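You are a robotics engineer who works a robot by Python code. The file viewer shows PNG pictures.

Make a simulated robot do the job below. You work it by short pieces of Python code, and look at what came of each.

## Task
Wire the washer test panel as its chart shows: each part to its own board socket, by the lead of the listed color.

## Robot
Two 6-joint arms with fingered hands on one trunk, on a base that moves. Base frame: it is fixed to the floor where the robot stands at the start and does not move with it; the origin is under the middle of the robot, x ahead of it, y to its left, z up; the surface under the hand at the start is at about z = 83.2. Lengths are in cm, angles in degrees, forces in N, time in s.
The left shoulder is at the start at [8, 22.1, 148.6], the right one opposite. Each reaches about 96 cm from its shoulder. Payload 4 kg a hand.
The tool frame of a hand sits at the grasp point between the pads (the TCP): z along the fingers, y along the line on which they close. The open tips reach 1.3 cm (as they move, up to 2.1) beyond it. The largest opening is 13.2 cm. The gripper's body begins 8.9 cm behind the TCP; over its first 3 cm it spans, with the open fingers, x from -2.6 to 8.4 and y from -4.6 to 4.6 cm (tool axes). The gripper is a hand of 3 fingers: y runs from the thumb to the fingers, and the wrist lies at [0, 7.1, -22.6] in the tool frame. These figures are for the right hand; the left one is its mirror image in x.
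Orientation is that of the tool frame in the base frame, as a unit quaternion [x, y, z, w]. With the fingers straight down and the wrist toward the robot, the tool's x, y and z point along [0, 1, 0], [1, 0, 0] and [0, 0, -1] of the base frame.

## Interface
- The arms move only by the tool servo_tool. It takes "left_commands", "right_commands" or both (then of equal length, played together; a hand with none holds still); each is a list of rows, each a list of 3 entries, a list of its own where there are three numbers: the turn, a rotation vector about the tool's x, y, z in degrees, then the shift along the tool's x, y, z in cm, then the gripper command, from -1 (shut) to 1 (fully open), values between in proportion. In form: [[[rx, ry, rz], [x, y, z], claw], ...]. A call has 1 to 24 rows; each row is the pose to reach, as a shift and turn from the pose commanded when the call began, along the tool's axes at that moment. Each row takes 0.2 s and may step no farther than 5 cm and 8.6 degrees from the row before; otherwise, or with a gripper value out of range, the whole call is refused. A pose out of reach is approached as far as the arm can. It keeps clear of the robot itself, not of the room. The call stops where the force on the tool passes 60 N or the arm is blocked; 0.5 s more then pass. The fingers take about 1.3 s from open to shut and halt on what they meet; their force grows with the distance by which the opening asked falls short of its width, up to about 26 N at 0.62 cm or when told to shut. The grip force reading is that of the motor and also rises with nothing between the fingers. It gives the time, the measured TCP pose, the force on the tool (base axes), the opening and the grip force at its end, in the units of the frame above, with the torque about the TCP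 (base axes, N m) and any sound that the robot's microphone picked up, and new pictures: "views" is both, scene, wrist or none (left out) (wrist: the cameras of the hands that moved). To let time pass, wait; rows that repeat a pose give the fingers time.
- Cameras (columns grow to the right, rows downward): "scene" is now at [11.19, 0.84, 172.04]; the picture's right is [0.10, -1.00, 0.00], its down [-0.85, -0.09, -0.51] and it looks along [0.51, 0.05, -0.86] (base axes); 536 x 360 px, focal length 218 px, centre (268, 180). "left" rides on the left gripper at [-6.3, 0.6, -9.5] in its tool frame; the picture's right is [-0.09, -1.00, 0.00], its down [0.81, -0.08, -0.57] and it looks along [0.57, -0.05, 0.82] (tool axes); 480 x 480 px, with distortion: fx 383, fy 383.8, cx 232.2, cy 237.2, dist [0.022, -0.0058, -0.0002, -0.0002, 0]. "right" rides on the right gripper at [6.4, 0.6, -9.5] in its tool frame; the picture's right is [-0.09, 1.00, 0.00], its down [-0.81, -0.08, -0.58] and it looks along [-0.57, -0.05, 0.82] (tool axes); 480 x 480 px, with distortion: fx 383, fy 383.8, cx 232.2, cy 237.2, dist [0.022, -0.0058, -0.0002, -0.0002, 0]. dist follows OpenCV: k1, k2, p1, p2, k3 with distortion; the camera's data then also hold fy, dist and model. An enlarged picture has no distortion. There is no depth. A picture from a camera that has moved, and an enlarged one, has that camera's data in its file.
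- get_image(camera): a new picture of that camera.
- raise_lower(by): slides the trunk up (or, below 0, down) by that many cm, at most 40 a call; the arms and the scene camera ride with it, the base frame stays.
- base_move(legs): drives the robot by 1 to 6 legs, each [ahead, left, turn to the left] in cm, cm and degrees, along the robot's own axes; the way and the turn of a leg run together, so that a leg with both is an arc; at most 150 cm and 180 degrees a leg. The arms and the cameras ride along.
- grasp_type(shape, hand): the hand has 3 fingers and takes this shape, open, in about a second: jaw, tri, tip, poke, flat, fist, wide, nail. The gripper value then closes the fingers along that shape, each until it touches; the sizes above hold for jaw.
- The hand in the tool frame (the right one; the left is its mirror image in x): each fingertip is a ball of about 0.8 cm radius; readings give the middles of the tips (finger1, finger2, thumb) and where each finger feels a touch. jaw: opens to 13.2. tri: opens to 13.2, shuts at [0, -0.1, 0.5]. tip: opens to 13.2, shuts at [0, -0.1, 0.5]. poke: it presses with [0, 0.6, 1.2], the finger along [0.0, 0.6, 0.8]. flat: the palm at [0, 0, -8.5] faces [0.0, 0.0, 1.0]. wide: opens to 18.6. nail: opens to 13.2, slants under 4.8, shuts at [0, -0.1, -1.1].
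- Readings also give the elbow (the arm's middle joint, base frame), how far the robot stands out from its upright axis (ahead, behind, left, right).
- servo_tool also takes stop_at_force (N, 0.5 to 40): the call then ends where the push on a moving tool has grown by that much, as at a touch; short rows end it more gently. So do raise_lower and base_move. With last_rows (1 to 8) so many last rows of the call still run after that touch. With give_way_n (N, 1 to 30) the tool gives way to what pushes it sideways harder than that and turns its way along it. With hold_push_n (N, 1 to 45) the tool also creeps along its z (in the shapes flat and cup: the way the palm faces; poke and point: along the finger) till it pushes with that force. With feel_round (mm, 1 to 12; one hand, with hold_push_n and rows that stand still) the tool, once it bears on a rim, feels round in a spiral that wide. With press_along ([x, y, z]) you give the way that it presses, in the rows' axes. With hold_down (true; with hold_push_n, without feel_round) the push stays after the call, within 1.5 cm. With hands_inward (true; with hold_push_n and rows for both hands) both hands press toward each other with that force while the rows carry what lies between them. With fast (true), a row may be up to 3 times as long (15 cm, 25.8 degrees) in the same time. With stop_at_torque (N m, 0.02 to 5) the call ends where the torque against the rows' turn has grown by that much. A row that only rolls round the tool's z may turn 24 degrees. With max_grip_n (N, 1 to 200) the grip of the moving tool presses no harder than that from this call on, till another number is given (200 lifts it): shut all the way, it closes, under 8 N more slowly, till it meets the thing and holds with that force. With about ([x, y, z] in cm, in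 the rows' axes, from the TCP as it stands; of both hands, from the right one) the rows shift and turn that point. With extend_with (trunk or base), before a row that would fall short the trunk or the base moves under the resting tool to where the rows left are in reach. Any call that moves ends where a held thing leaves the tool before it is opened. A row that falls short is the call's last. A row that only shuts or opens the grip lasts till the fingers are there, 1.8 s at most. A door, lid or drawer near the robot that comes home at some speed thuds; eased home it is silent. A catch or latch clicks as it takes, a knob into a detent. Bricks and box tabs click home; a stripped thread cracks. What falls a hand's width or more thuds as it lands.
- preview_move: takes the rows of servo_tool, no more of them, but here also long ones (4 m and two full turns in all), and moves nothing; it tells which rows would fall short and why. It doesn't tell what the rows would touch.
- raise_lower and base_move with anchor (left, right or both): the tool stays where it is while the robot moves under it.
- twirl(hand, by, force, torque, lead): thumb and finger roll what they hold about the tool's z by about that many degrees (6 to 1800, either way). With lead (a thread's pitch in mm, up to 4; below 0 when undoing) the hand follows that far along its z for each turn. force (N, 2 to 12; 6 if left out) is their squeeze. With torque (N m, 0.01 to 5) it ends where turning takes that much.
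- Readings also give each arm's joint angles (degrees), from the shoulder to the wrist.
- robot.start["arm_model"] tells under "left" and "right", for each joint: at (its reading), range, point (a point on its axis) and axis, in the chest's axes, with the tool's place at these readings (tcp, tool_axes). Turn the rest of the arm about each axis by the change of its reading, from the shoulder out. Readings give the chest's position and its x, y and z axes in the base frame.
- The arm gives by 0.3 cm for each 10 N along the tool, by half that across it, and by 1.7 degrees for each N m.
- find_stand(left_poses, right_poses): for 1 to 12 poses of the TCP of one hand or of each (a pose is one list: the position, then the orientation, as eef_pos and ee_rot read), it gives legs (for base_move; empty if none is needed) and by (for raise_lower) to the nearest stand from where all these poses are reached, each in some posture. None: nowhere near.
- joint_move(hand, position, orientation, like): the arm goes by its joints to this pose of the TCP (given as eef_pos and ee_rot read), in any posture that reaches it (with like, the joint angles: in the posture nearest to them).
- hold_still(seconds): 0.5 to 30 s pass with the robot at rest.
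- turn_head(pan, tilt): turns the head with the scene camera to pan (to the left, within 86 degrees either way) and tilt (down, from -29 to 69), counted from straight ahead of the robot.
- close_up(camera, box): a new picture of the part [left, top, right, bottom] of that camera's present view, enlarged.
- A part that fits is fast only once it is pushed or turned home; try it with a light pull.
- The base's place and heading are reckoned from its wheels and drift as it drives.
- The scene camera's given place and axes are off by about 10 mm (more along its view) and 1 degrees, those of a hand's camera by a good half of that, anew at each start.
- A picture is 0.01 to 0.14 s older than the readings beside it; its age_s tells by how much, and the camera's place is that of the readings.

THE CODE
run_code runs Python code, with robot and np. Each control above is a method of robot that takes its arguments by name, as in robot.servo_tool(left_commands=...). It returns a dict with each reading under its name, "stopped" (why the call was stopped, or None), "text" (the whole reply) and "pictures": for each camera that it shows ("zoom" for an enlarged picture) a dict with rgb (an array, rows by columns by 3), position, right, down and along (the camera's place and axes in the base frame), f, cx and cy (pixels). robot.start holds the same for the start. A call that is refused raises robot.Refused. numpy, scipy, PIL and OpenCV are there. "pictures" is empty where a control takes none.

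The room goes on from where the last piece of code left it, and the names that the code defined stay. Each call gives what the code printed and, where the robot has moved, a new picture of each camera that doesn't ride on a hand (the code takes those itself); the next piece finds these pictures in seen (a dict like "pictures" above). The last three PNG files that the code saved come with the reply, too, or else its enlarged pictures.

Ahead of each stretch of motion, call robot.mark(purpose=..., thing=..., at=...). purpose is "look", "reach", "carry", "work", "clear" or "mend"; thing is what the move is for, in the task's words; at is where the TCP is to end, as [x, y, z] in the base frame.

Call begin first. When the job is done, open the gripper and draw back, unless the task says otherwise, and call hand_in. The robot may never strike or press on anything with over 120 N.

Request:
begin()

```text
The code runs in /workdir/runs/start0.
t: 0.0
left_eef_pos: [72.87, 22.22, 98.7]
left_ee_rot: [0.685, 0.685, 0.175, 0.175]
left_contact_force: [0.4, -0.1, -1.6]
left_ft_torque: [-0.01, 0.0, -0.02]
left_gripper_width: 13.17
left_gripper_force: 0.1
left_shape: jaw
left_fingertips: [[-1.16, 7.32, 0.53], [1.22, 7.39, 0.48], [0.04, -7.5, 0.4]]
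left_joint angles: [0.0, 36.6, 0.0, 62.1, 0.0, -109.9, 0.0]
left_elbow: [33.54, 22.03, 120.59]
right_eef_pos: [65.67, -4.33, 98.49]
right_ee_rot: [0.707, 0.708, -0.001, -0.001]
right_contact_force: [0.1, -0.2, -0.3]
right_ft_torque: [0.01, 0.02, -0.01]
right_gripper_width: 13.21
right_gripper_force: 0.1
right_shape: jaw
right_fingertips: [[1.18, 7.34, 0.51], [-1.12, 7.44, 0.46], [-0.02, -7.41, 0.41]]
right_joint angles: [-15.4, 59.3, 0.0, 17.7, 10.9, -115.5, 16.7]
right_elbow: [41.03, -13.03, 132.87]
trunk travel left (down, up): [-73.8, 10.2]
robot x, y, heading: [0.02, -0.19, -0.0]
stands out: [80.7, 29.0, 29.3, 30.8]
chest position: [0.67, 0.16, 148.51]
chest axes: [[1.0, 0.0, -0.0039], [0.0, 1.0, -0.0005], [0.0039, 0.0005, 1.0]]
head pan, tilt: [5.7, 59.0]
at 0 s; pictures: scene
```

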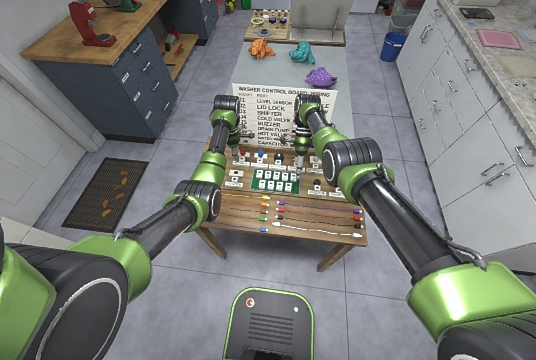

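```python
from PIL import Image
import cv2
def save(p,name,scale=1):
    im=Image.fromarray(np.asarray(p['rgb']).astype('uint8'))
    if scale!=1: im=im.resize((int(im.width*scale),int(im.height*scale)),Image.LANCZOS)
    im.save(name)
print(robot.start.keys())
r=robot.close_up(camera='scene',box=[200,75,380,255]); z0=r['pictures']['zoom']; print(z0['rgb'].shape,{k:v for k,v in z0.items() if k!='rgb'}); save(z0,'z0.png')
L0=robot.get_image(camera='left')['pictures']['left']; R0=robot.get_image(camera='right')['pictures']['right']
save(L0,'L0.png',2); save(R0,'R0.png',2)
print({k:v for k,v in L0.items() if k!='rgb'});print({k:v for k,v in R0.items() if k!='rgb'})
print(robot.start['arm_model'])
```

```text
dict_keys(['stopped', 'text', 't', 'left_eef_pos', 'left_ee_rot', 'left_contact_force', 'left_ft_torque', 'left_gripper_width', 'left_gripper_force', 'left_shape', 'left_fingertips', 'left_joint angles', 'left_elbow', 'right_eef_pos', 'right_ee_rot', 'right_contact_force', 'right_ft_torque', 'right_gripper_width', 'right_gripper_force', 'right_shape', 'right_fingertips', 'right_joint angles', 'right_elbow', 'trunk travel left (down, up)', 'robot x, y, heading', 'stands out', 'chest position', 'chest axes', 'head pan, tilt', 'pictures', 'arm_model'])
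(360, 536, 3) {'position': array([ 11.19,   0.84, 172.04]), 'right': array([ 9.890e-02, -9.951e-01,  1.000e-04]), 'down': array([-0.8546, -0.085 , -0.5124]), 'along': array([ 0.5099,  0.0506, -0.8588]), 'f': 436.2, 'cx': 224.0, 'cy': 210.0, 'age_s': 0.036}
{'position': array([ 68.87,  15.82, 107.26]), 'right': array([-0.8743, -0.0921, -0.4767]), 'down': array([-0.3415,  0.8145,  0.469 ]), 'along': array([ 0.345 ,  0.5727, -0.7435]), 'f': 383.0, 'cx': 232.2, 'cy': 237.2, 'fy': 383.8, 'dist': array([ 0.022 , -0.0058, -0.0002, -0.0002,  0.    ]), 'model': 'radial', 'age_s': 0.022}
{'position': array([ 66.25,   2.06, 108.06]), 'right': array([ 0.9957, -0.0924, -0.0032]), 'down': array([-0.0737, -0.8146,  0.5754]), 'along': array([-0.0558, -0.5727, -0.8179]), 'f': 383.0, 'cx': 232.2, 'cy': 237.2, 'fy': 383.8, 'dist': array([ 0.022 , -0.0058, -0.0002, -0.0002,  0.    ]), 'model': 'radial', 'age_s': 0.034}
{'left': {'at': [0.0, 36.62, 0.0, 62.14, -0.01, -109.94, -0.03], 'range': [[-107.0, 107.0], [-66.0, 124.0], [0.0, 0.0], [2.0, 147.0], [-164.0, 164.0], [-115.0, 115.0], [-172.0, 172.0]], 'point': [[7.38, 22.0, 10.42], [7.42, 22.0, 0.05], [14.17, 22.01, -8.95], [32.94, 22.02, -27.68], [44.35, 22.02, -29.72], [67.32, 22.02, -26.09], [65.99, 22.02, -32.97]], 'axis': [[-0.0039, -0.0005, 1.0], [0.0, -1.0, -0.0005], [0.0, 0.0, 0.0], [0.0, -1.0, -0.0005], [-0.9878, 0.0001, -0.156], [0.0, -1.0, -0.0007], [0.1903, -0.0007, 0.9817]], 'slides': [False, False, False, False, False, False, False], 'tcp': [72.08, 22.03, -49.25], 'tool_axes': [[0.0004, 1.0, 0.0006], [0.8744, -0.0007, 0.4853], [0.4853, 0.0003, -0.8744]]}, 'right': {'at': [-15.4, 59.32, 0.0, 17.75, 10.86, -115.52, 16.67], 'range': [[-107.0, 107.0], [-66.0, 124.0], [0.0, 0.0], [2.0, 147.0], [-164.0, 164.0], [-115.0, 115.0], [-172.0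, 172.0]], 'point': [[7.38, -22.17, 10.39], [7.42, -22.16, 0.03], [16.77, -19.59, -5.67], [40.44, -13.07, -15.7], [49.93, -10.46, -21.81], [71.81, -4.44, -26.93], [67.34, -4.44, -32.32]], 'axis': [[0.0039, 0.0005, -1.0], [0.2656, -0.9641, 0.0005], [0.0, 0.0, 0.0], [0.2656, -0.9641, 0.0005], [0.9405, 0.259, -0.22], [0.2209, -0.9579, -0.1833], [-0.6381, 0.0001, -0.7699]], 'slides': [False, False, False, False, False, False, False], 'tcp': [64.87, -4.44, -49.53], 'tool_axes': [[-0.0001, 1.0, 0.0002], [1.0, 0.0001, 0.006], [0.006, 0.0002, -1.0]]}}
at 0 s; pictures: z0.png, L0.png, R0.png
```

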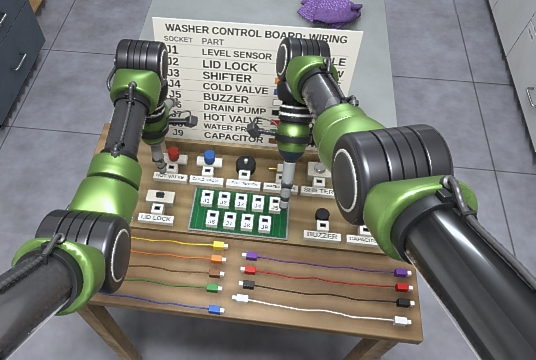

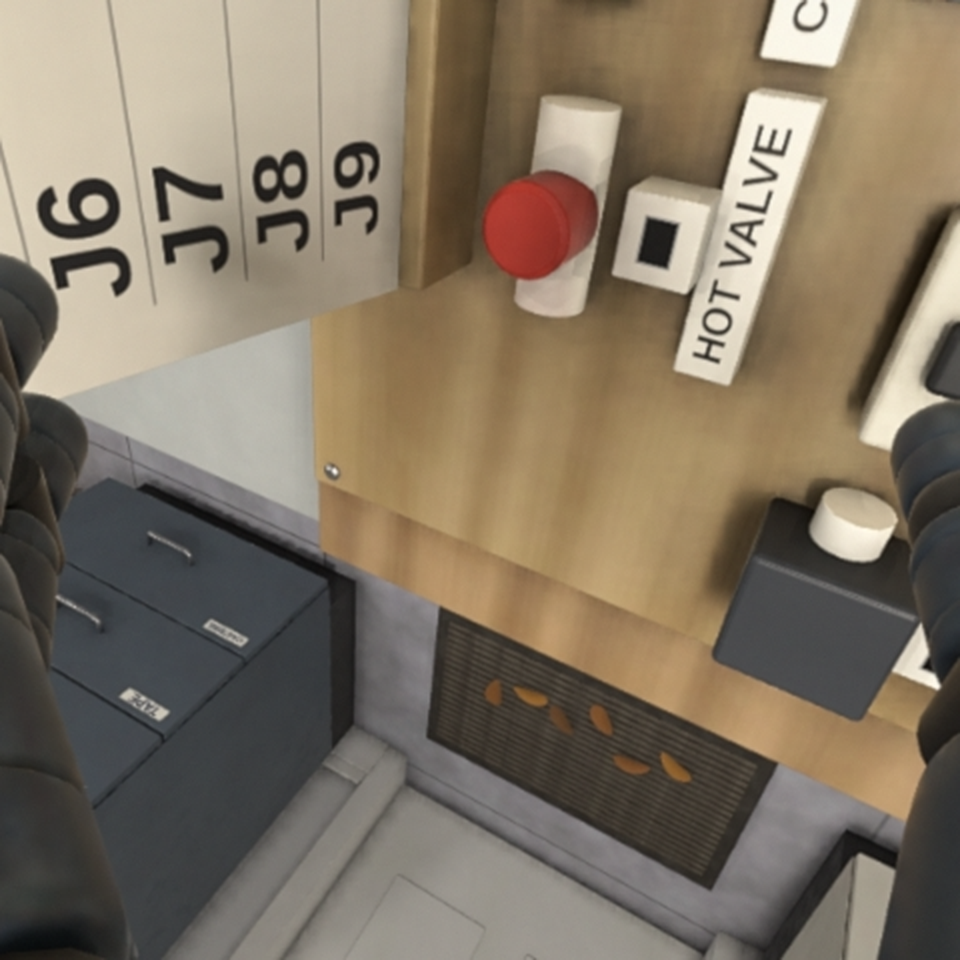

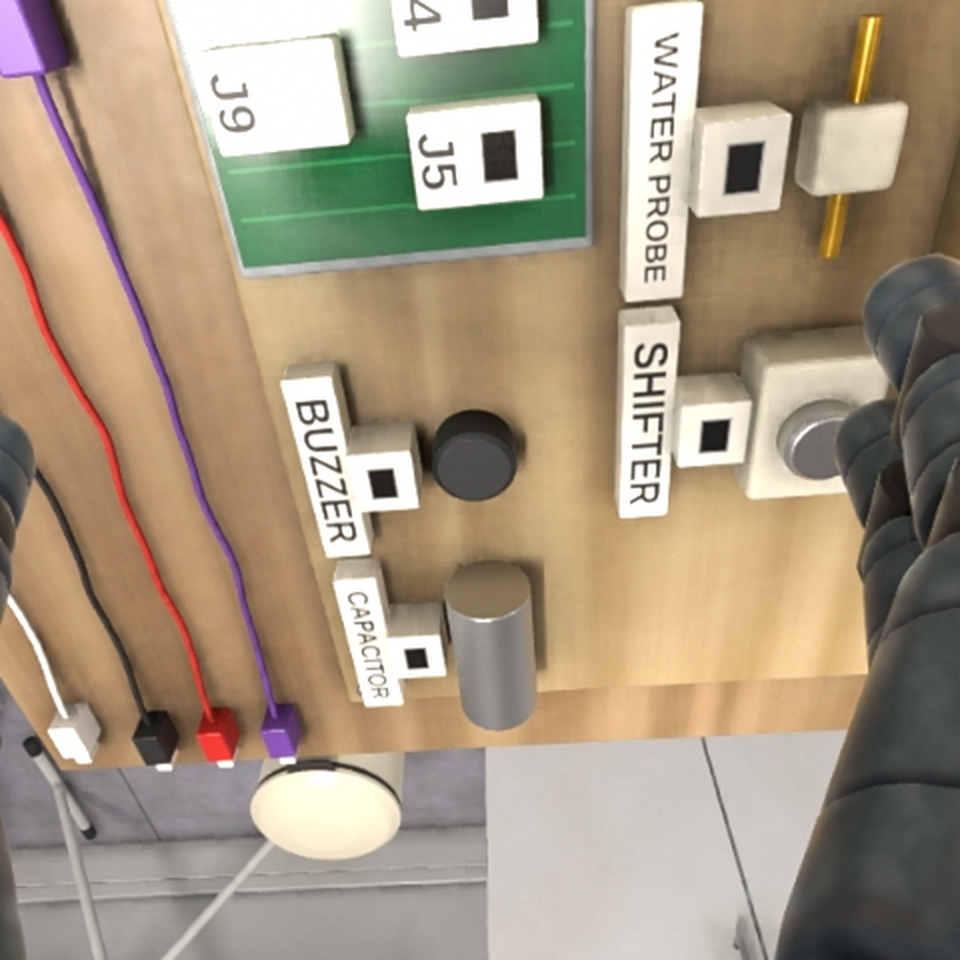

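```python
def zoom(cam,box,name=None,scale=2):
    r=robot.close_up(camera=cam,box=box); p=r['pictures']['zoom']
    if name: save(p,name,scale)
    return p
zA=zoom('scene',[225,80,345,160],'a.png')
zB=zoom('scene',[215,140,305,200],'b.png')
zC=zoom('scene',[255,185,365,245],'c.png')
print(zA['f'],zB['f'],zC['f'])
```

```text
974.1 1298.8 1062.6
at 0 s; pictures: a.png, b.png, c.png
```

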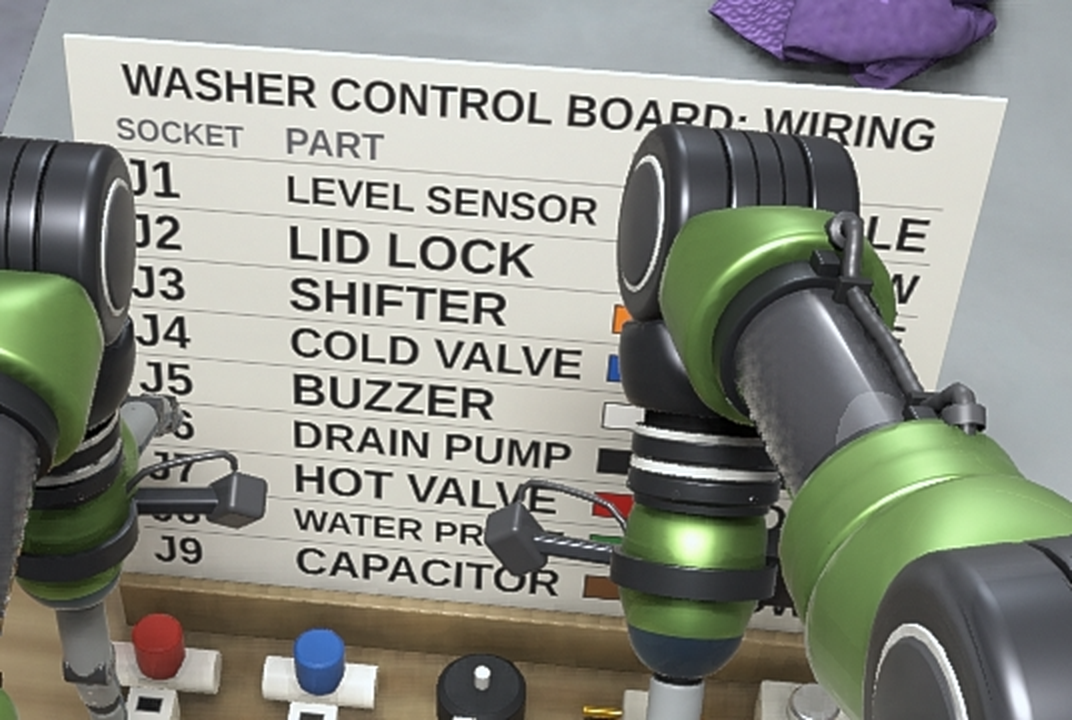

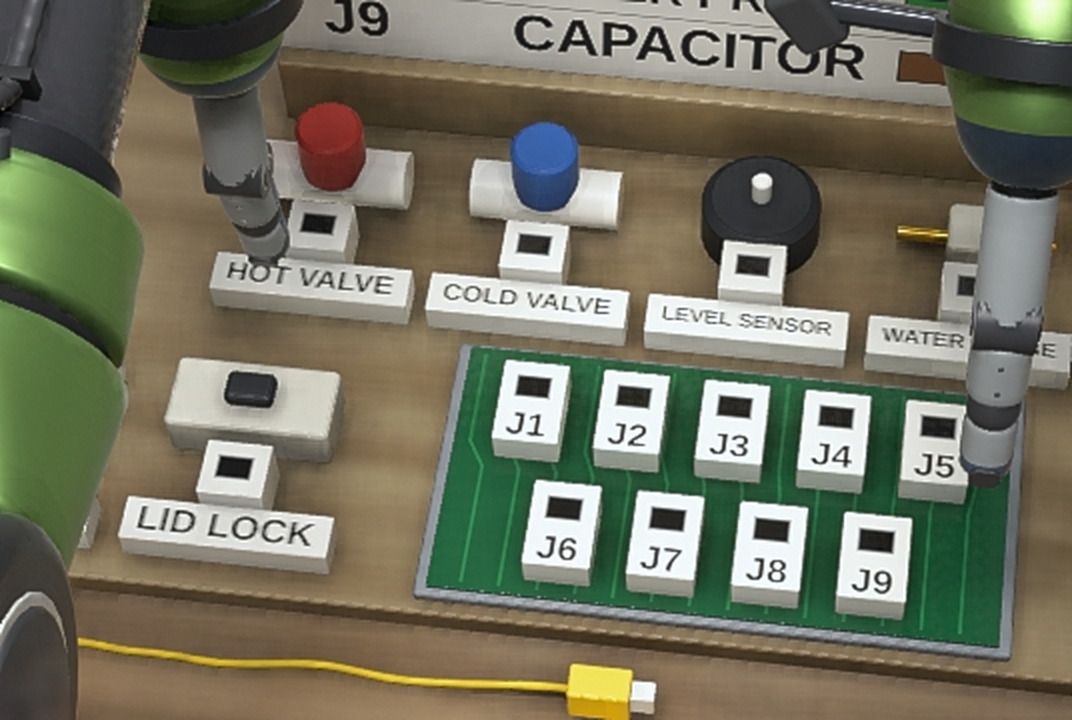

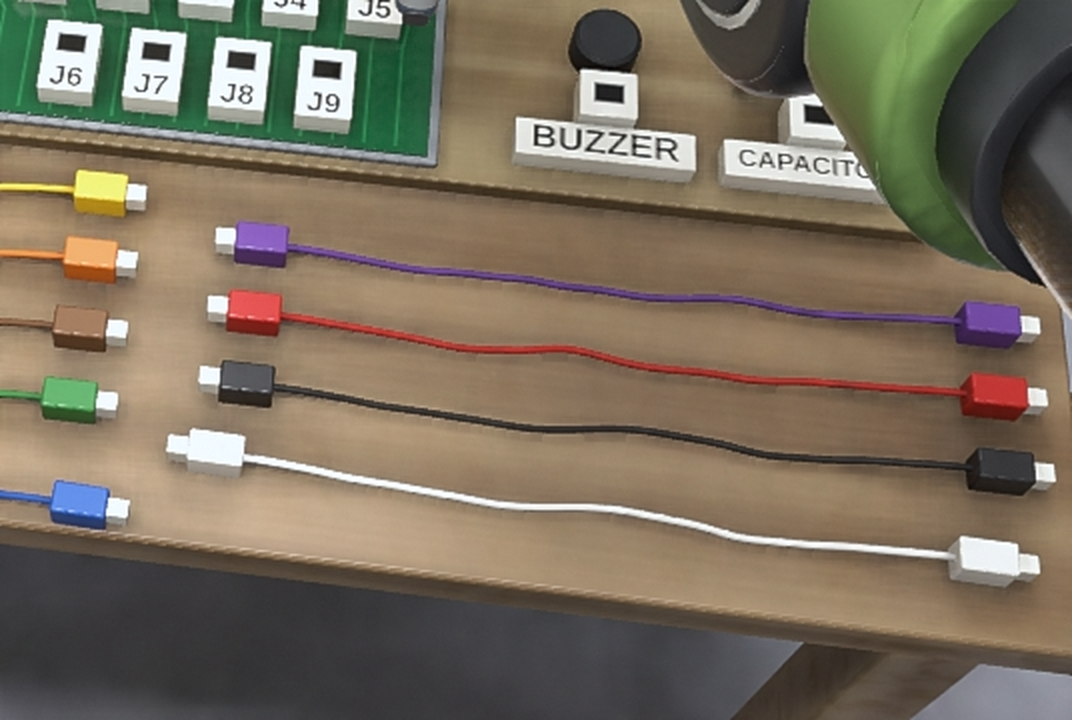

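```python
from scipy.spatial.transform import Rotation as Rot
np.set_printoptions(precision=2,suppress=True,linewidth=160)
def ray(p,u,v):
    f=p['f']; fy=p.get('fy',f)
    x=(u-p['cx'])/f; y=(v-p['cy'])/fy
    if 'dist' in p and p['dist'] is not None:
        K=np.array([[f,0,p['cx']],[0,fy,p['cy']],[0,0,1]],float)
        x,y=cv2.undistortPoints(np.array([[[u,v]]],float),K,np.array(p['dist'],float))[0,0]
    d=np.array(p['along'])+x*np.array(p['right'])+y*np.array(p['down'])
    return np.array(p['position'],float),d/np.linalg.norm(d)
def atz(p,u,v,z):
    o,d=ray(p,u,v); return o+d*(z-o[2])/d[2]
def tri(*obs):
    A=np.zeros((3,3));b=np.zeros(3);rs=[]
    for p,u,v in obs:
        o,d=ray(p,u,v);M=np.eye(3)-np.outer(d,d);A+=M;b+=M@o;rs.append((o,M))
    X=np.linalg.solve(A,b); return X,[float(np.linalg.norm(M@(X-o))) for o,M in rs]
def proj(p,X):
    d=np.array(X,float)-p['position']; x=d@p['right']/(d@p['along']); y=d@p['down']/(d@p['along'])
    if 'dist' in p and p['dist'] is not None:
        k=p['dist']; r2=x*x+y*y; s=1+k[0]*r2+k[1]*r2*r2; x*=s;y*=s
    return np.array([p['cx']+p['f']*x,p['cy']+p.get('fy',p['f'])*y])
print('J5',tri((zB,938/2,427/2),(R0,499/2,156/2)))
print('buzzer',tri((zC,608/2,93/2),(R0,383/2,483/2)))
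print('hot',tri((zB,318/2,224/2),(L0,657/2,243/2)))
print('purple far',tri((zC,988/2,320/2),(R0,281/2,735/2)))
print('white far',tri((zC,984/2,556/2),(R0,73/2,735/2)))
zR1=zoom('right',[180,20,300,140],'a.png',2)
zR2=zoom('right',[10,310,170,420],'b.png',2)
zS=zoom('scene',[265,195,310,225],'c.png',2)
```

```text
J5 (array([67.  , -4.78, 83.43]), [1.2363455157969343, 1.2363455157969296])
buzzer (array([ 61.58, -16.49,  83.04]), [0.8515144927089507, 0.8515144927089733])
hot (array([73.38, 21.  , 86.26]), [1.1647997352443766, 1.1647997352443802])
purple far (array([ 52.64, -34.36,  81.12]), [0.5055063526926065, 0.5055063526926221])
white far (array([ 41.38, -32.74,  81.57]), [0.5614264131242434, 0.5614264131242488])
at 0 s; pictures: a.png, b.png, c.png
```

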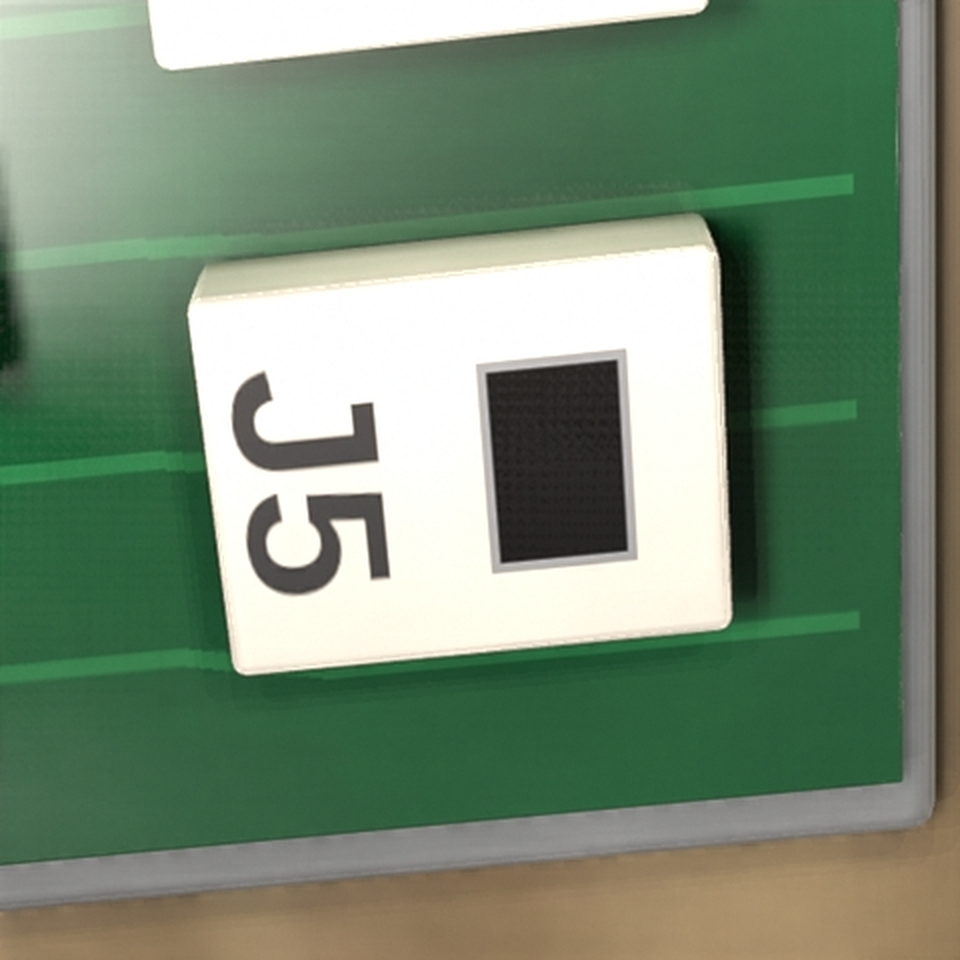

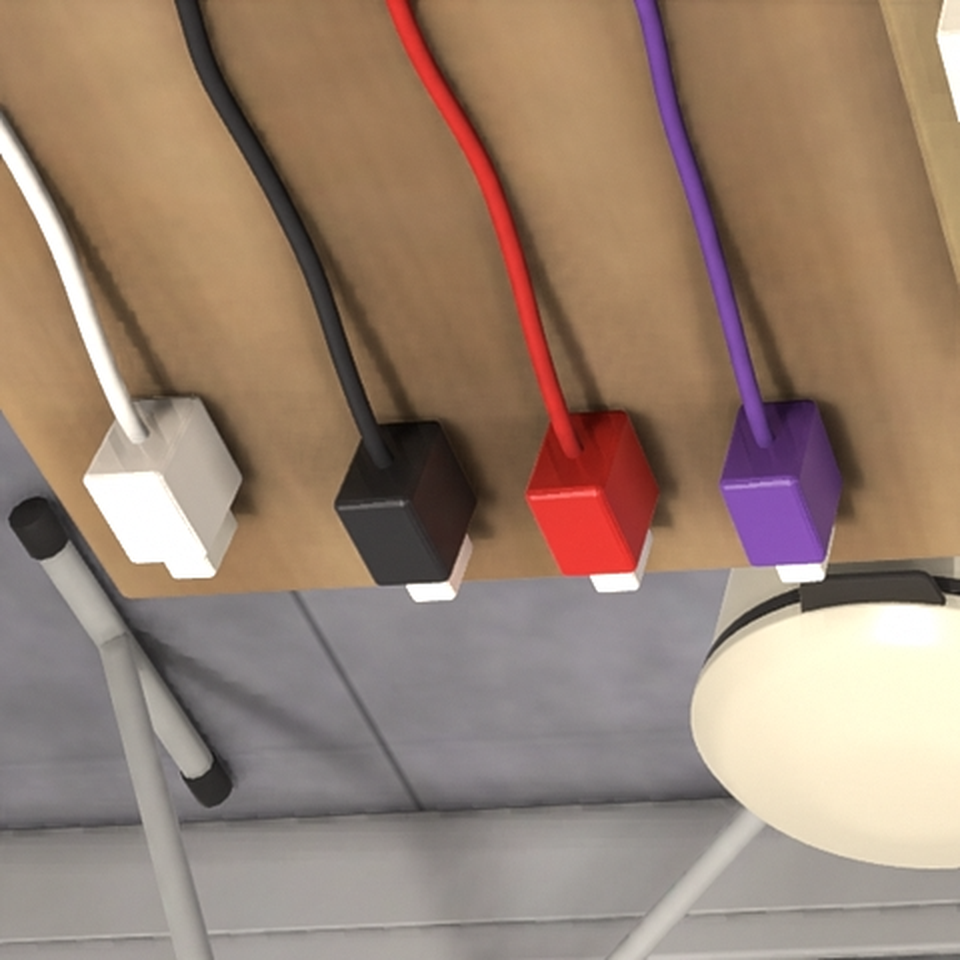

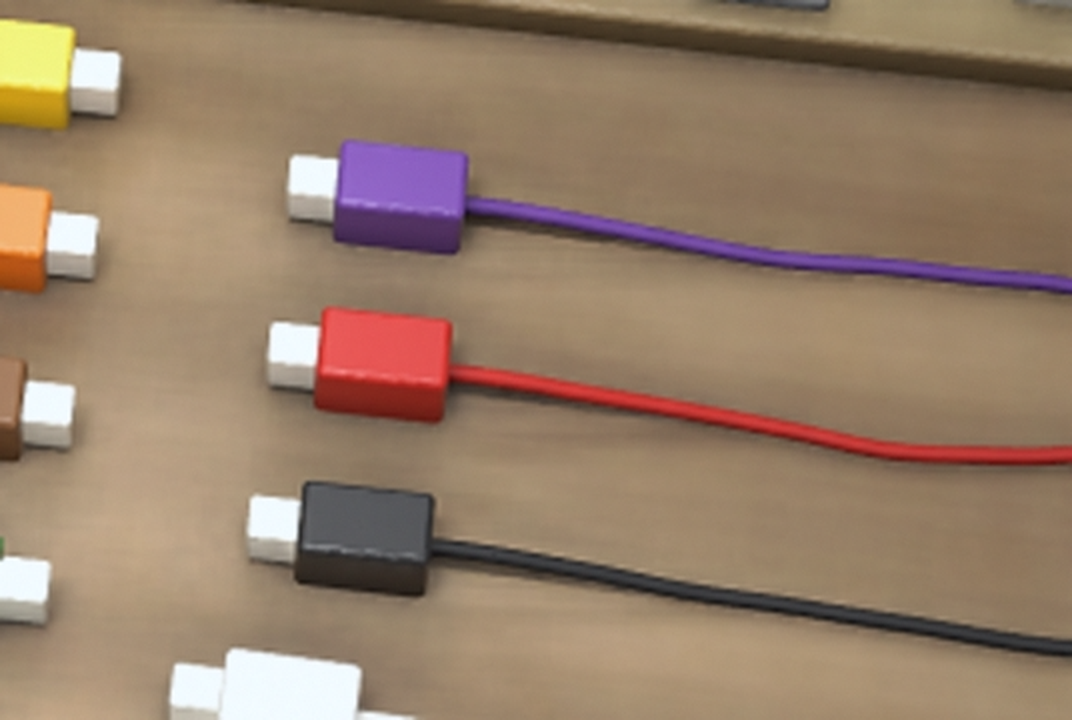

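```python
S0=robot.get_image(camera='scene')['pictures']['scene']
for n,(u,v) in dict(hot=(318,224),cold=(534,244),level=(752,265),lid=(233,467),J1=(533,386),J2=(633,396),J3=(734,406),J4=(836,417),J5=(938,427),J6=(565,508),J7=(667,519),J8=(771,529),J9=(876,541)).items():
    print(n,atz(zB,u/2,v/2,84.5))
for n,(u,v) in dict(buzz=(608,93),cap=(820,113)).items(): print(n,atz(zC,u/2,v/2,84.5))
for n,(u,v) in dict(J5=(499,156),water=(743,167),shifter=(714,435),buzz=(383,483),cap=(416,658)).items(): print('R',n,atz(R0,u/2,v/2,84.5))
print('L hot',atz(L0,657/2,243/2,84.5))
for n,(u,v) in dict(yel=(101,186),ora=(91,252),bro=(80,321),gre=(69,393),blu=(79,497),pur=(262,237),red=(254,305),bla=(246,376),whi=(216,445),pur2=(988,318),red2=(994,390),bla2=(1001,464),whi2=(984,555)).items(): print(n,atz(zC,u/2,v/2,82.4))
print('chart base corner',tri((zB,280/2,60/2),(L0,398/2,289/2)))
print('chart base front top',tri((zB,283/2,68/2),(L0,422/2,287/2)))
print('chart base front bottom',tri((zB,289/2,119/2),(L0,472/2,265/2)))
print('J9 text',tri((zA,178/2,550/2),(L0,357/2,187/2)))
print('J7 text',tri((zA,171/2,468/2),(L0,192/2,217/2)))
for z in (105,110,115,120): print(z,atz(zA,65/2,35/2,z),atz(zA,1008/2,98/2,z))
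print('table edge',atz(zC,0,520/2,80.4),atz(zC,1060/2,645/2,80.4))
zD=zoom('scene',[185,160,295,260],'a.png',2)
zE=zoom('scene',[200,80,400,280],'b.png',2)
zL=zoom('left',[200,0,440,240],'c.png',2)
```

```text
hot [74.2  20.21 84.5 ]
cold [74.07 11.13 84.5 ]
level [73.9   2.05 84.5 ]
lid [62.17 21.65 84.5 ]
J1 [67.11 10.35 84.5 ]
J2 [67.03  6.31 84.5 ]
J3 [66.96  2.25 84.5 ]
J4 [66.84 -1.83 84.5 ]
J5 [66.77 -5.89 84.5 ]
J6 [61.61  8.44 84.5 ]
J7 [61.51  4.43 84.5 ]
J8 [61.46  0.38 84.5 ]
J9 [61.33 -3.7  84.5 ]
buzz [ 61.37 -16.91  84.5 ]
cap [ 61.28 -26.75  84.5 ]
R J5 [66.69 -3.3  84.5 ]
R water [73.75 -4.28 84.5 ]
R shifter [ 73.8  -13.52  84.5 ]
R buzz [ 61.53 -14.55  84.5 ]
R cap [ 61.53 -24.31  84.5 ]
L hot [74.05 22.73 84.5 ]
yel [55.21  6.41 82.4 ]
ora [51.8   6.52 82.4 ]
bro [48.36  6.65 82.4 ]
gre [44.9   6.75 82.4 ]
blu [40.22  5.79 82.4 ]
pur [53.34 -1.28 82.4 ]
red [49.92 -1.14 82.4 ]
bla [46.47 -1.02 82.4 ]
whi [43.14  0.07 82.4 ]
pur2 [ 52.57 -34.28  82.4 ]
red2 [ 49.11 -34.18  82.4 ]
bla2 [ 45.68 -34.11  82.4 ]
whi2 [ 41.52 -32.94  82.4 ]
chart base corner (array([76.69, 21.7 , 93.14]), [0.9309569148100862, 0.930956914810112])
chart base front top (array([76.35, 21.59, 92.92]), [0.8663659791284322, 0.8663659791284428])
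chart base front bottom (array([77.47, 22.36, 88.29]), [1.074118259402526, 1.0741182594025493])
J9 text (array([73.63, 17.7 , 99.37]), [0.8471763369879834, 0.8471763369879771])
J7 text (array([ 73.32,  17.32, 103.75]), [0.5892139664063316, 0.5892139664063359])
105 [103.57  27.47 105.  ] [103.31 -23.25 105.  ]
110 [ 96.68  25.49 110.  ] [ 96.44 -21.46 110.  ]
115 [ 89.79  23.5  115.  ] [ 89.57 -19.66 115.  ]
120 [ 82.9   21.51 120.  ] [ 82.7  -17.86 120.  ]
table edge [39.49  9.24 80.4 ] [ 38.56 -36.51  80.4 ]
at 0 s; pictures: a.png, b.png, c.png
```

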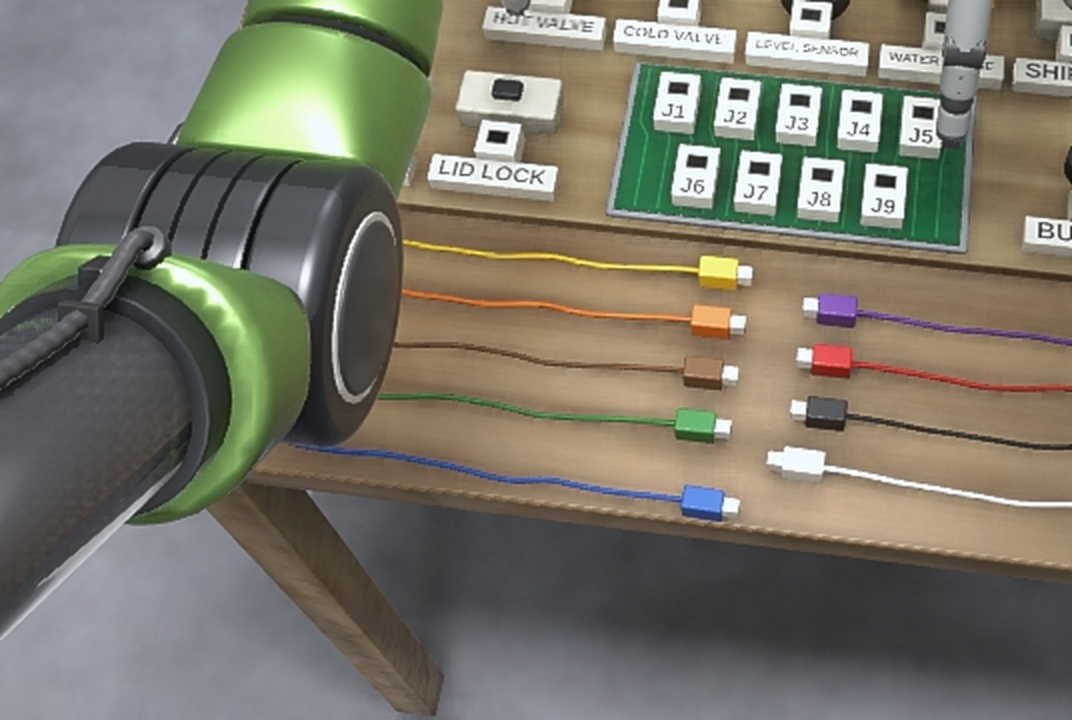

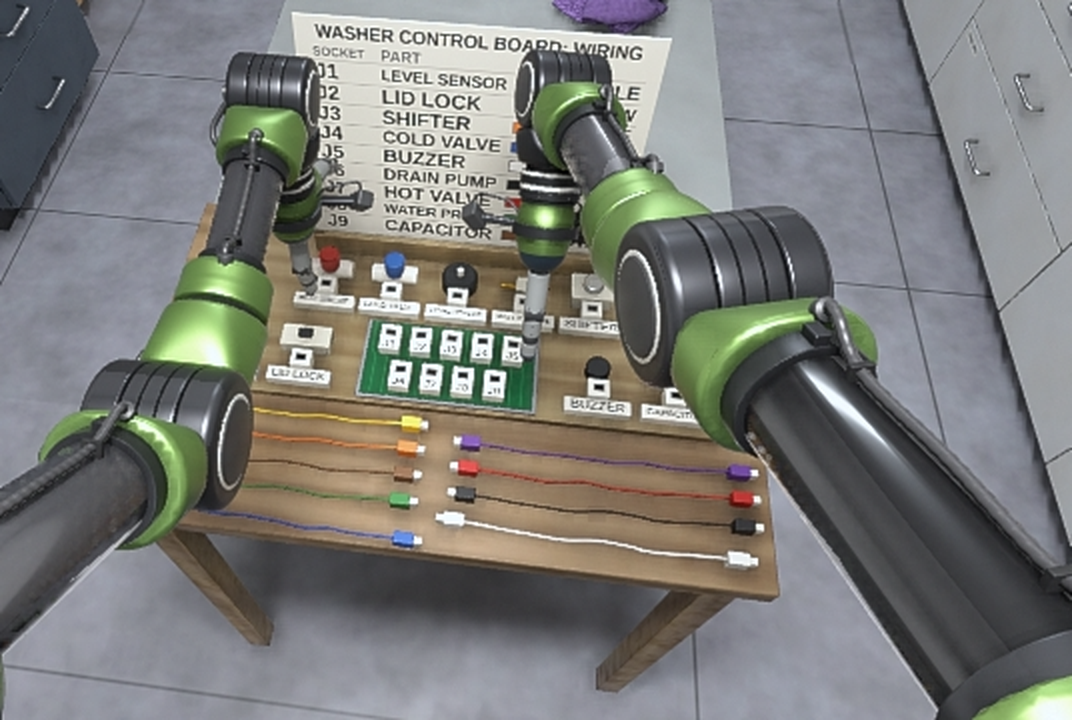

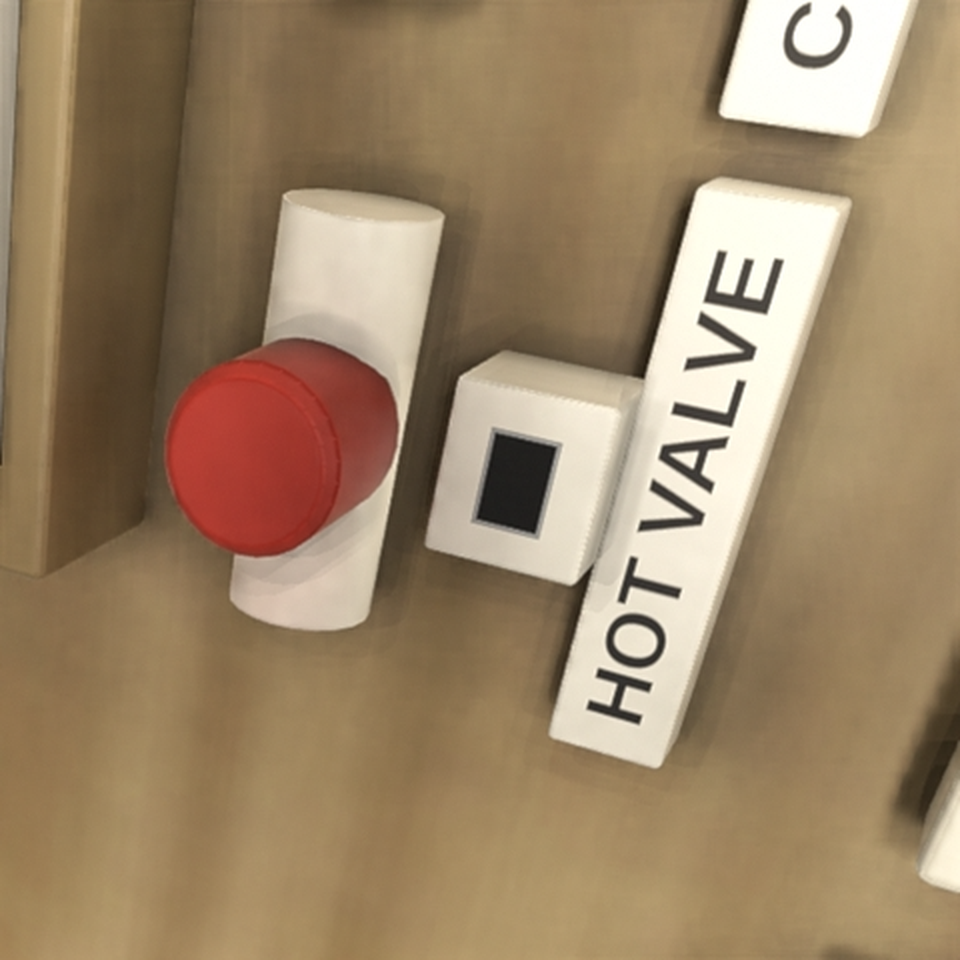

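```python
def aty(p,u,v,y):
    o,d=ray(p,u,v); return o+d*(y-o[1])/d[1]
def atx(p,u,v,x):
    o,d=ray(p,u,v); return o+d*(x-o[0])/d[0]
c=atz(zL,515/2,483/2,84.5);print('hot',c)
for uv in [(492,428),(561,439),(541,538),(472,521),(459,378),(617,407),(574,584),(426,545)]: print(uv,atz(zL,uv[0]/2,uv[1]/2,84.5)-c)
t=aty(zL,252/2,458/2,c[1]);print('red top',t, atz(zL,166/2,448/2,t[2]),atz(zL,336/2,468/2,t[2]))
a=atz(zL,459/2,378/2,84.5); print('socket foot',aty(zL,503/2,351/2,a[1]))
for z in (82.0,82.5,83):print('chart base',atz(L0,472/2,265/2,z))
b=atz(L0,472/2,265/2,82.3); print(aty(L0,422/2,287/2,b[1]),aty(L0,398/2,289/2,b[1]),aty(L0,25/2,400/2,b[1]))
c=atz(zR1,557/2,461/2,84.5)
for uv in [(476,365),(626,349),(637,558),(492,573),(486,373),(617,359),(628,550),(501,563),(190,305),(718,247),(732,627),(236,674)]: print(uv,atz(zR1,uv[0]/2,uv[1]/2,84.5)-c)
a=atz(zR1,718/2,247/2,84.5); print('J5 foot',aty(zR1,703/2,213/2,a[1]))
# plug size from zR2
for zt in (82.0,82.5,83):
    P=[atz(zR2,u/2,v/2,zt) for u,v in [(527,492),(600,490),(632,574),(563,574)]]
    print(zt,np.array(P), aty(zR2,626/2,411/2,P[1][1]))
```

```text
hot [74.05 22.73 84.5 ]
(492, 428) [ 0.52 -0.69  0.  ]
(561, 439) [-0.5  -0.76  0.  ]
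(541, 538) [-0.57  0.69  0.  ]
(472, 521) [0.5 0.7 0. ]
(459, 378) [ 1.16 -1.27  0.  ]
(617, 407) [-1.15 -1.35  0.  ]
(574, 584) [-1.22  1.23  0.  ]
(426, 545) [1.13 1.24 0.  ]
red top [77.49 22.73 86.35] [78.9  22.9  86.35] [76.19 22.57 86.35]
socket foot [75.21 21.46 82.34]
chart base [81.25 25.91 82.  ]
chart base [81.01 25.71 82.5 ]
chart base [80.76 25.51 83.  ]
[81.4  25.79 85.39] [81.92 25.79 86.1 ] [84.84 25.79 97.83]
(476, 365) [-0.53  0.7   0.  ]
(626, 349) [0.54 0.71 0.  ]
(637, 558) [ 0.54 -0.73  0.  ]
(492, 573) [-0.53 -0.74  0.  ]
(486, 373) [-0.47  0.64  0.  ]
(617, 359) [0.47 0.65 0.  ]
(628, 550) [ 0.48 -0.67  0.  ]
(501, 563) [-0.46 -0.68  0.  ]
(190, 305) [-2.52  1.28  0.  ]
(718, 247) [1.22 1.31 0.  ]
(732, 627) [ 1.23 -1.3   0.  ]
(236, 674) [-2.52 -1.3   0.  ]
J5 foot [67.91 -1.98 83.11]
82.0 [[ 48.38 -32.01  82.  ]
 [ 49.71 -32.07  82.  ]
 [ 49.62 -34.58  82.  ]
 [ 48.33 -34.47  82.  ]] [ 49.74 -32.07  80.27]
82.5 [[ 48.72 -31.36  82.5 ]
 [ 50.03 -31.42  82.5 ]
 [ 49.94 -33.88  82.5 ]
 [ 48.68 -33.77  82.5 ]] [ 50.06 -31.42  80.8 ]
83 [[ 49.06 -30.7   83.  ]
 [ 50.34 -30.76  83.  ]
 [ 50.26 -33.17  83.  ]
 [ 49.02 -33.07  83.  ]] [ 50.37 -30.76  81.34]
at 0 s; pictures: none, as the robot has not moved
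```

```python
from scipy.optimize import least_squares
AM=robot.start['arm_model']
ST=dict(robot.start)
def chest(st=None,dz=0,dxy=(0,0),yaw=0):
    st=st or ST
    C=np.array(st['chest axes'],float).T; p=np.array(st['chest position'],float)
    Rz=Rot.from_euler('z',yaw,degrees=True).as_matrix()
    return Rz@C,p+np.array([dxy[0],dxy[1],dz])
def rotm(a,th):
    a=np.array(a,float); n=np.linalg.norm(a)
    if n<1e-6: return np.eye(3)
    a=a/n;K=np.array([[0,-a[2],a[1]],[a[2],0,-a[0]],[-a[1],a[0],0]])
    return np.eye(3)+np.sin(th)*K+(1-np.cos(th))*K@K
def fk(h,q,ch=None,full=False):
    m=AM[h];C,pc=ch or chest()
    R=np.eye(3);t=np.zeros(3);pts=[];axs=[]
    for i in range(7):
        p=np.array(m['point'][i]);a=np.array(m['axis'][i])
        pts.append(C@(R@p+t)+pc);axs.append(C@R@a)
        Ri=rotm(a,np.radians(q[i]-m['at'][i]))
        t=R@(p-Ri@p)+t;R=R@Ri
    P=C@(R@np.array(m['tcp'])+t)+pc; T=C@R@np.array(m['tool_axes']).T
    return (P,T,pts,axs) if full else (P,T)
IDX=[0,1,3,4,5,6]
def ik(h,P,T,q0,ch=None,bounded=True):
    ch=ch or chest();rg=np.array(AM[h]['range'])[IDX]
    def f(x):
        q=np.zeros(7);q[IDX]=x;p,t=fk(h,q,ch)
        return np.r_[p-P,20*Rot.from_matrix(t@T.T).as_rotvec()]
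    x0=np.array(q0,float)[IDX]
    if bounded: s=least_squares(f,np.clip(x0,rg[:,0]+.01,rg[:,1]-.01),bounds=(rg[:,0],rg[:,1]),xtol=1e-5,ftol=1e-6,max_nfev=60)
    else: s=least_squares(f,x0,method='lm',xtol=1e-5,ftol=1e-6,max_nfev=400)
    q=np.zeros(7);q[IDX]=s.x
    return q,np.linalg.norm(s.fun)
T0=np.array([[0,1,0],[1,0,0],[0,0,-1.]]).T
def ori(lean,flip=False,yaw=0):
    # lean>0: the hand leans to the left (+y)
    T=T0@rotm([0,0,1],np.pi) if flip else T0
    return rotm([0,0,1],np.radians(yaw))@rotm([1,0,0],-np.radians(lean))@T
for h in('left','right'): print(fk(h,ST[h+'_joint angles'])[0],ST[h+'_eef_pos'])
def wrap(q): return (np.array(q)+180)%360-180
def show(h,P,T,ch=None):
    q,e=ik(h,np.array(P,float),T,[0,20,0,80,10,-80,0],ch,False); q=wrap(q)
    if q[5]>0: q=wrap(q+[0,0,0,0,180,-2*q[5],180])
    return f'{np.round(q[IDX])} e{e:.1f}'
for flip in (False,True):
  print('flip',flip)
  for h,P,ls in [('left',(47,42,82),(-35,-55)),('left',(47,1.4,82),(-35,-55)),('right',(47,9,82),(35,55)),('right',(47,-32,82),(35,55)),
    ('left',(74,22.7,86),(55,35)),('left',(62,34,86),(55,35)),('left',(67,-3,86),(55,35)),('right',(74,4.5,86),(-55,-35)),('right',(61.5,-24,86),(-55,-35)),('right',(61.5,11,86),(-55,-35))]:
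    l=ls[1] if flip else ls[0]
    print(h,P,l,show(h,P,ori(l,flip)),'| upright',show(h,P,ori(0,flip)))
```

```text
[72.54 22.17 98.92] [72.87, 22.22, 98.7]
[65.3  -4.3  98.68] [65.67, -4.33, 98.49]
flip False
left (47, 42, 82) -35 [   9.   17.   56.  -35. -112.    3.] e0.0 | upright [  23.   22.   57.  -16. -115.  -25.] e0.0
left (47, 1.4, 82) -35 [ -36.   44.   12.    1. -104.   48.] e1.6 | upright [ -24.   22.   56.   17. -115.   26.] e0.0
right (47, 9, 82) 35 [-44.  47.  12.   7. -99.  52.] e4.9 | upright [ -34.   35.   34.   22. -103.   33.] e0.0
right (47, -32, 82) 35 [  -4.   16.   57.  -27. -118.   14.] e0.0 | upright [  12.   16.   66.   -9. -120.  -14.] e0.0
left (74, 22.7, 86) 55 [ 14.  50.  12.  31. -94. -29.] e11.8 | upright [  0.  54.  12.  -0. -91.  -0.] e7.4
left (62, 34, 86) 55 [  27.   48.   12.   20. -105.  -43.] e7.9 | upright [  11.   51.   12.   -7. -100.  -10.] e1.2
left (67, -3, 86) 55 [ -7.  47.  12.  45. -90. -20.] e7.1 | upright [-21.  53.  12.  13. -91.  18.] e6.1
right (74, 4.5, 86) -55 [ -8.  49.  12.  46. -83. -16.] e11.1 | upright [-20.  55.  12.  13. -84.  17.] e10.3
right (61.5, -24, 86) -55 [  19.   46.   12.   26. -105.  -38.] e5.6 | upright [   2.   51.   12.   -1. -102.   -2.] e0.3
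right (61.5, 11, 86) -55 [-15.  45.  12.  50. -88. -17.] e5.0 | upright [-29.  53.  12.  18. -90.  25.] e5.1
flip True
left (47, 42, 82) -55 [   2.   -4.   73.  -74.  -39. -154.] e0.0 | upright [ 32.  -0.  86.  25. -53. 139.] e0.0
left (47, 1.4, 82) -55 [ -51.   37.   12.  -67.  -75. -116.] e1.0 | upright [ -33.    1.   85.  -26.  -53. -137.] e0.0
right (47, 9, 82) 55 [ -57.   42.   12.  -62.  -73. -115.] e4.8 | upright [ -44.   11.   72.  -32.  -57. -124.] e0.0
right (47, -32, 82) 55 [ -15.   -2.   71.  -73.  -54. -147.] e0.0 | upright [ 17.  -7.  92.  15. -48. 156.] e0.0
left (74, 22.7, 86) 35 [ 12.  48.  12.  65. -35. 134.] e1.9 | upright [  1.  41.  31.   1. -32. 179.] e0.0
left (62, 34, 86) 35 [ 28.  28.  46.  54. -59. 142.] e0.0 | upright [ 14.  16.  71.  12. -49. 161.] e0.0
left (67, -3, 86) 35 [ -13.   29.   45.   35.  -29. -177.] e0.0 | upright [ -26.   37.   39.  -25.  -41. -140.] e0.0
right (74, 4.5, 86) -35 [-14.  48.  12.  59. -16. 157.] e2.2 | upright [ -24.   51.   12.  -35.  -25. -129.] e3.0
right (61.5, -24, 86) -35 [ 18.  19.  61.  49. -55. 155.] e0.0 | upright [  2.  13.  76.   2. -49. 177.] e0.0
right (61.5, 11, 86) -35 [ -23.   22.   56.   18.  -29. -155.] e0.0 | upright [ -35.   34.   43.  -30.  -47. -130.] e0.0
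at 0 s; pictures: none, as the robot has not moved
```

```python
robot.mark(purpose='reach',thing='white lead',at=[43,2.5,90])
r=robot.grasp_type(shape='tip',hand='right'); print(r['text'])
r=robot.grasp_type(shape='tip',hand='left'); ST=r; print(r['left_fingertips'])
L1=robot.get_image(camera='left')['pictures']['left']; R1=robot.get_image(camera='right')['pictures']['right']
save(L1,'a.png',2); save(R1,'b.png',2)
zoom('scene',[210,100,330,180],'c.png',2);
```

```text
t: 0.9
left_eef_pos: [72.91, 22.27, 98.69]
left_ee_rot: [0.686, 0.685, 0.173, 0.175]
left_contact_force: [-0.3, -0.3, 0.9]
left_ft_torque: [0.04, 0.02, 0.01]
left_gripper_width: 13.17
left_gripper_force: 0.0
left_shape: jaw
left_fingertips: [[-1.16, 7.32, 0.53], [1.22, 7.39, 0.48], [0.04, -7.5, 0.4]]
left_joint angles: [0.1, 36.7, 0.0, 61.9, 0.0, -109.9, -0.1]
left_elbow: [33.37, 22.14, 120.75]
right_eef_pos: [65.69, -4.34, 98.48]
right_ee_rot: [0.707, 0.708, -0.001, 0.0]
right_contact_force: [-0.1, 0.3, -0.4]
right_ft_torque: [0.02, -0.03, -0.01]
right_gripper_width: 13.21
right_gripper_force: 0.1
right_shape: tip
right_fingertips: [[1.18, 7.34, 0.51], [-1.12, 7.44, 0.46], [-0.02, -7.41, 0.41]]
right_joint angles: [-15.4, 60.3, 0.0, 15.8, 10.8, -114.6, 16.5]
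right_elbow: [40.97, -12.79, 133.05]
trunk travel left (down, up): [-73.8, 10.2]
robot x, y, heading: [0.02, -0.19, -0.0]
stands out: [80.8, 29.0, 29.3, 30.8]
chest position: [0.66, 0.16, 148.51]
chest axes: [[1.0, 0.0, -0.0039], [0.0, 1.0, -0.0005], [0.0039, 0.0005, 1.0]]
head pan, tilt: [5.7, 59.0]
[[-1.16, 7.32, 0.53], [1.22, 7.39, 0.48], [0.04, -7.5, 0.4]]
at 2 s; pictures: scene, a.png, b.png, c.png
```

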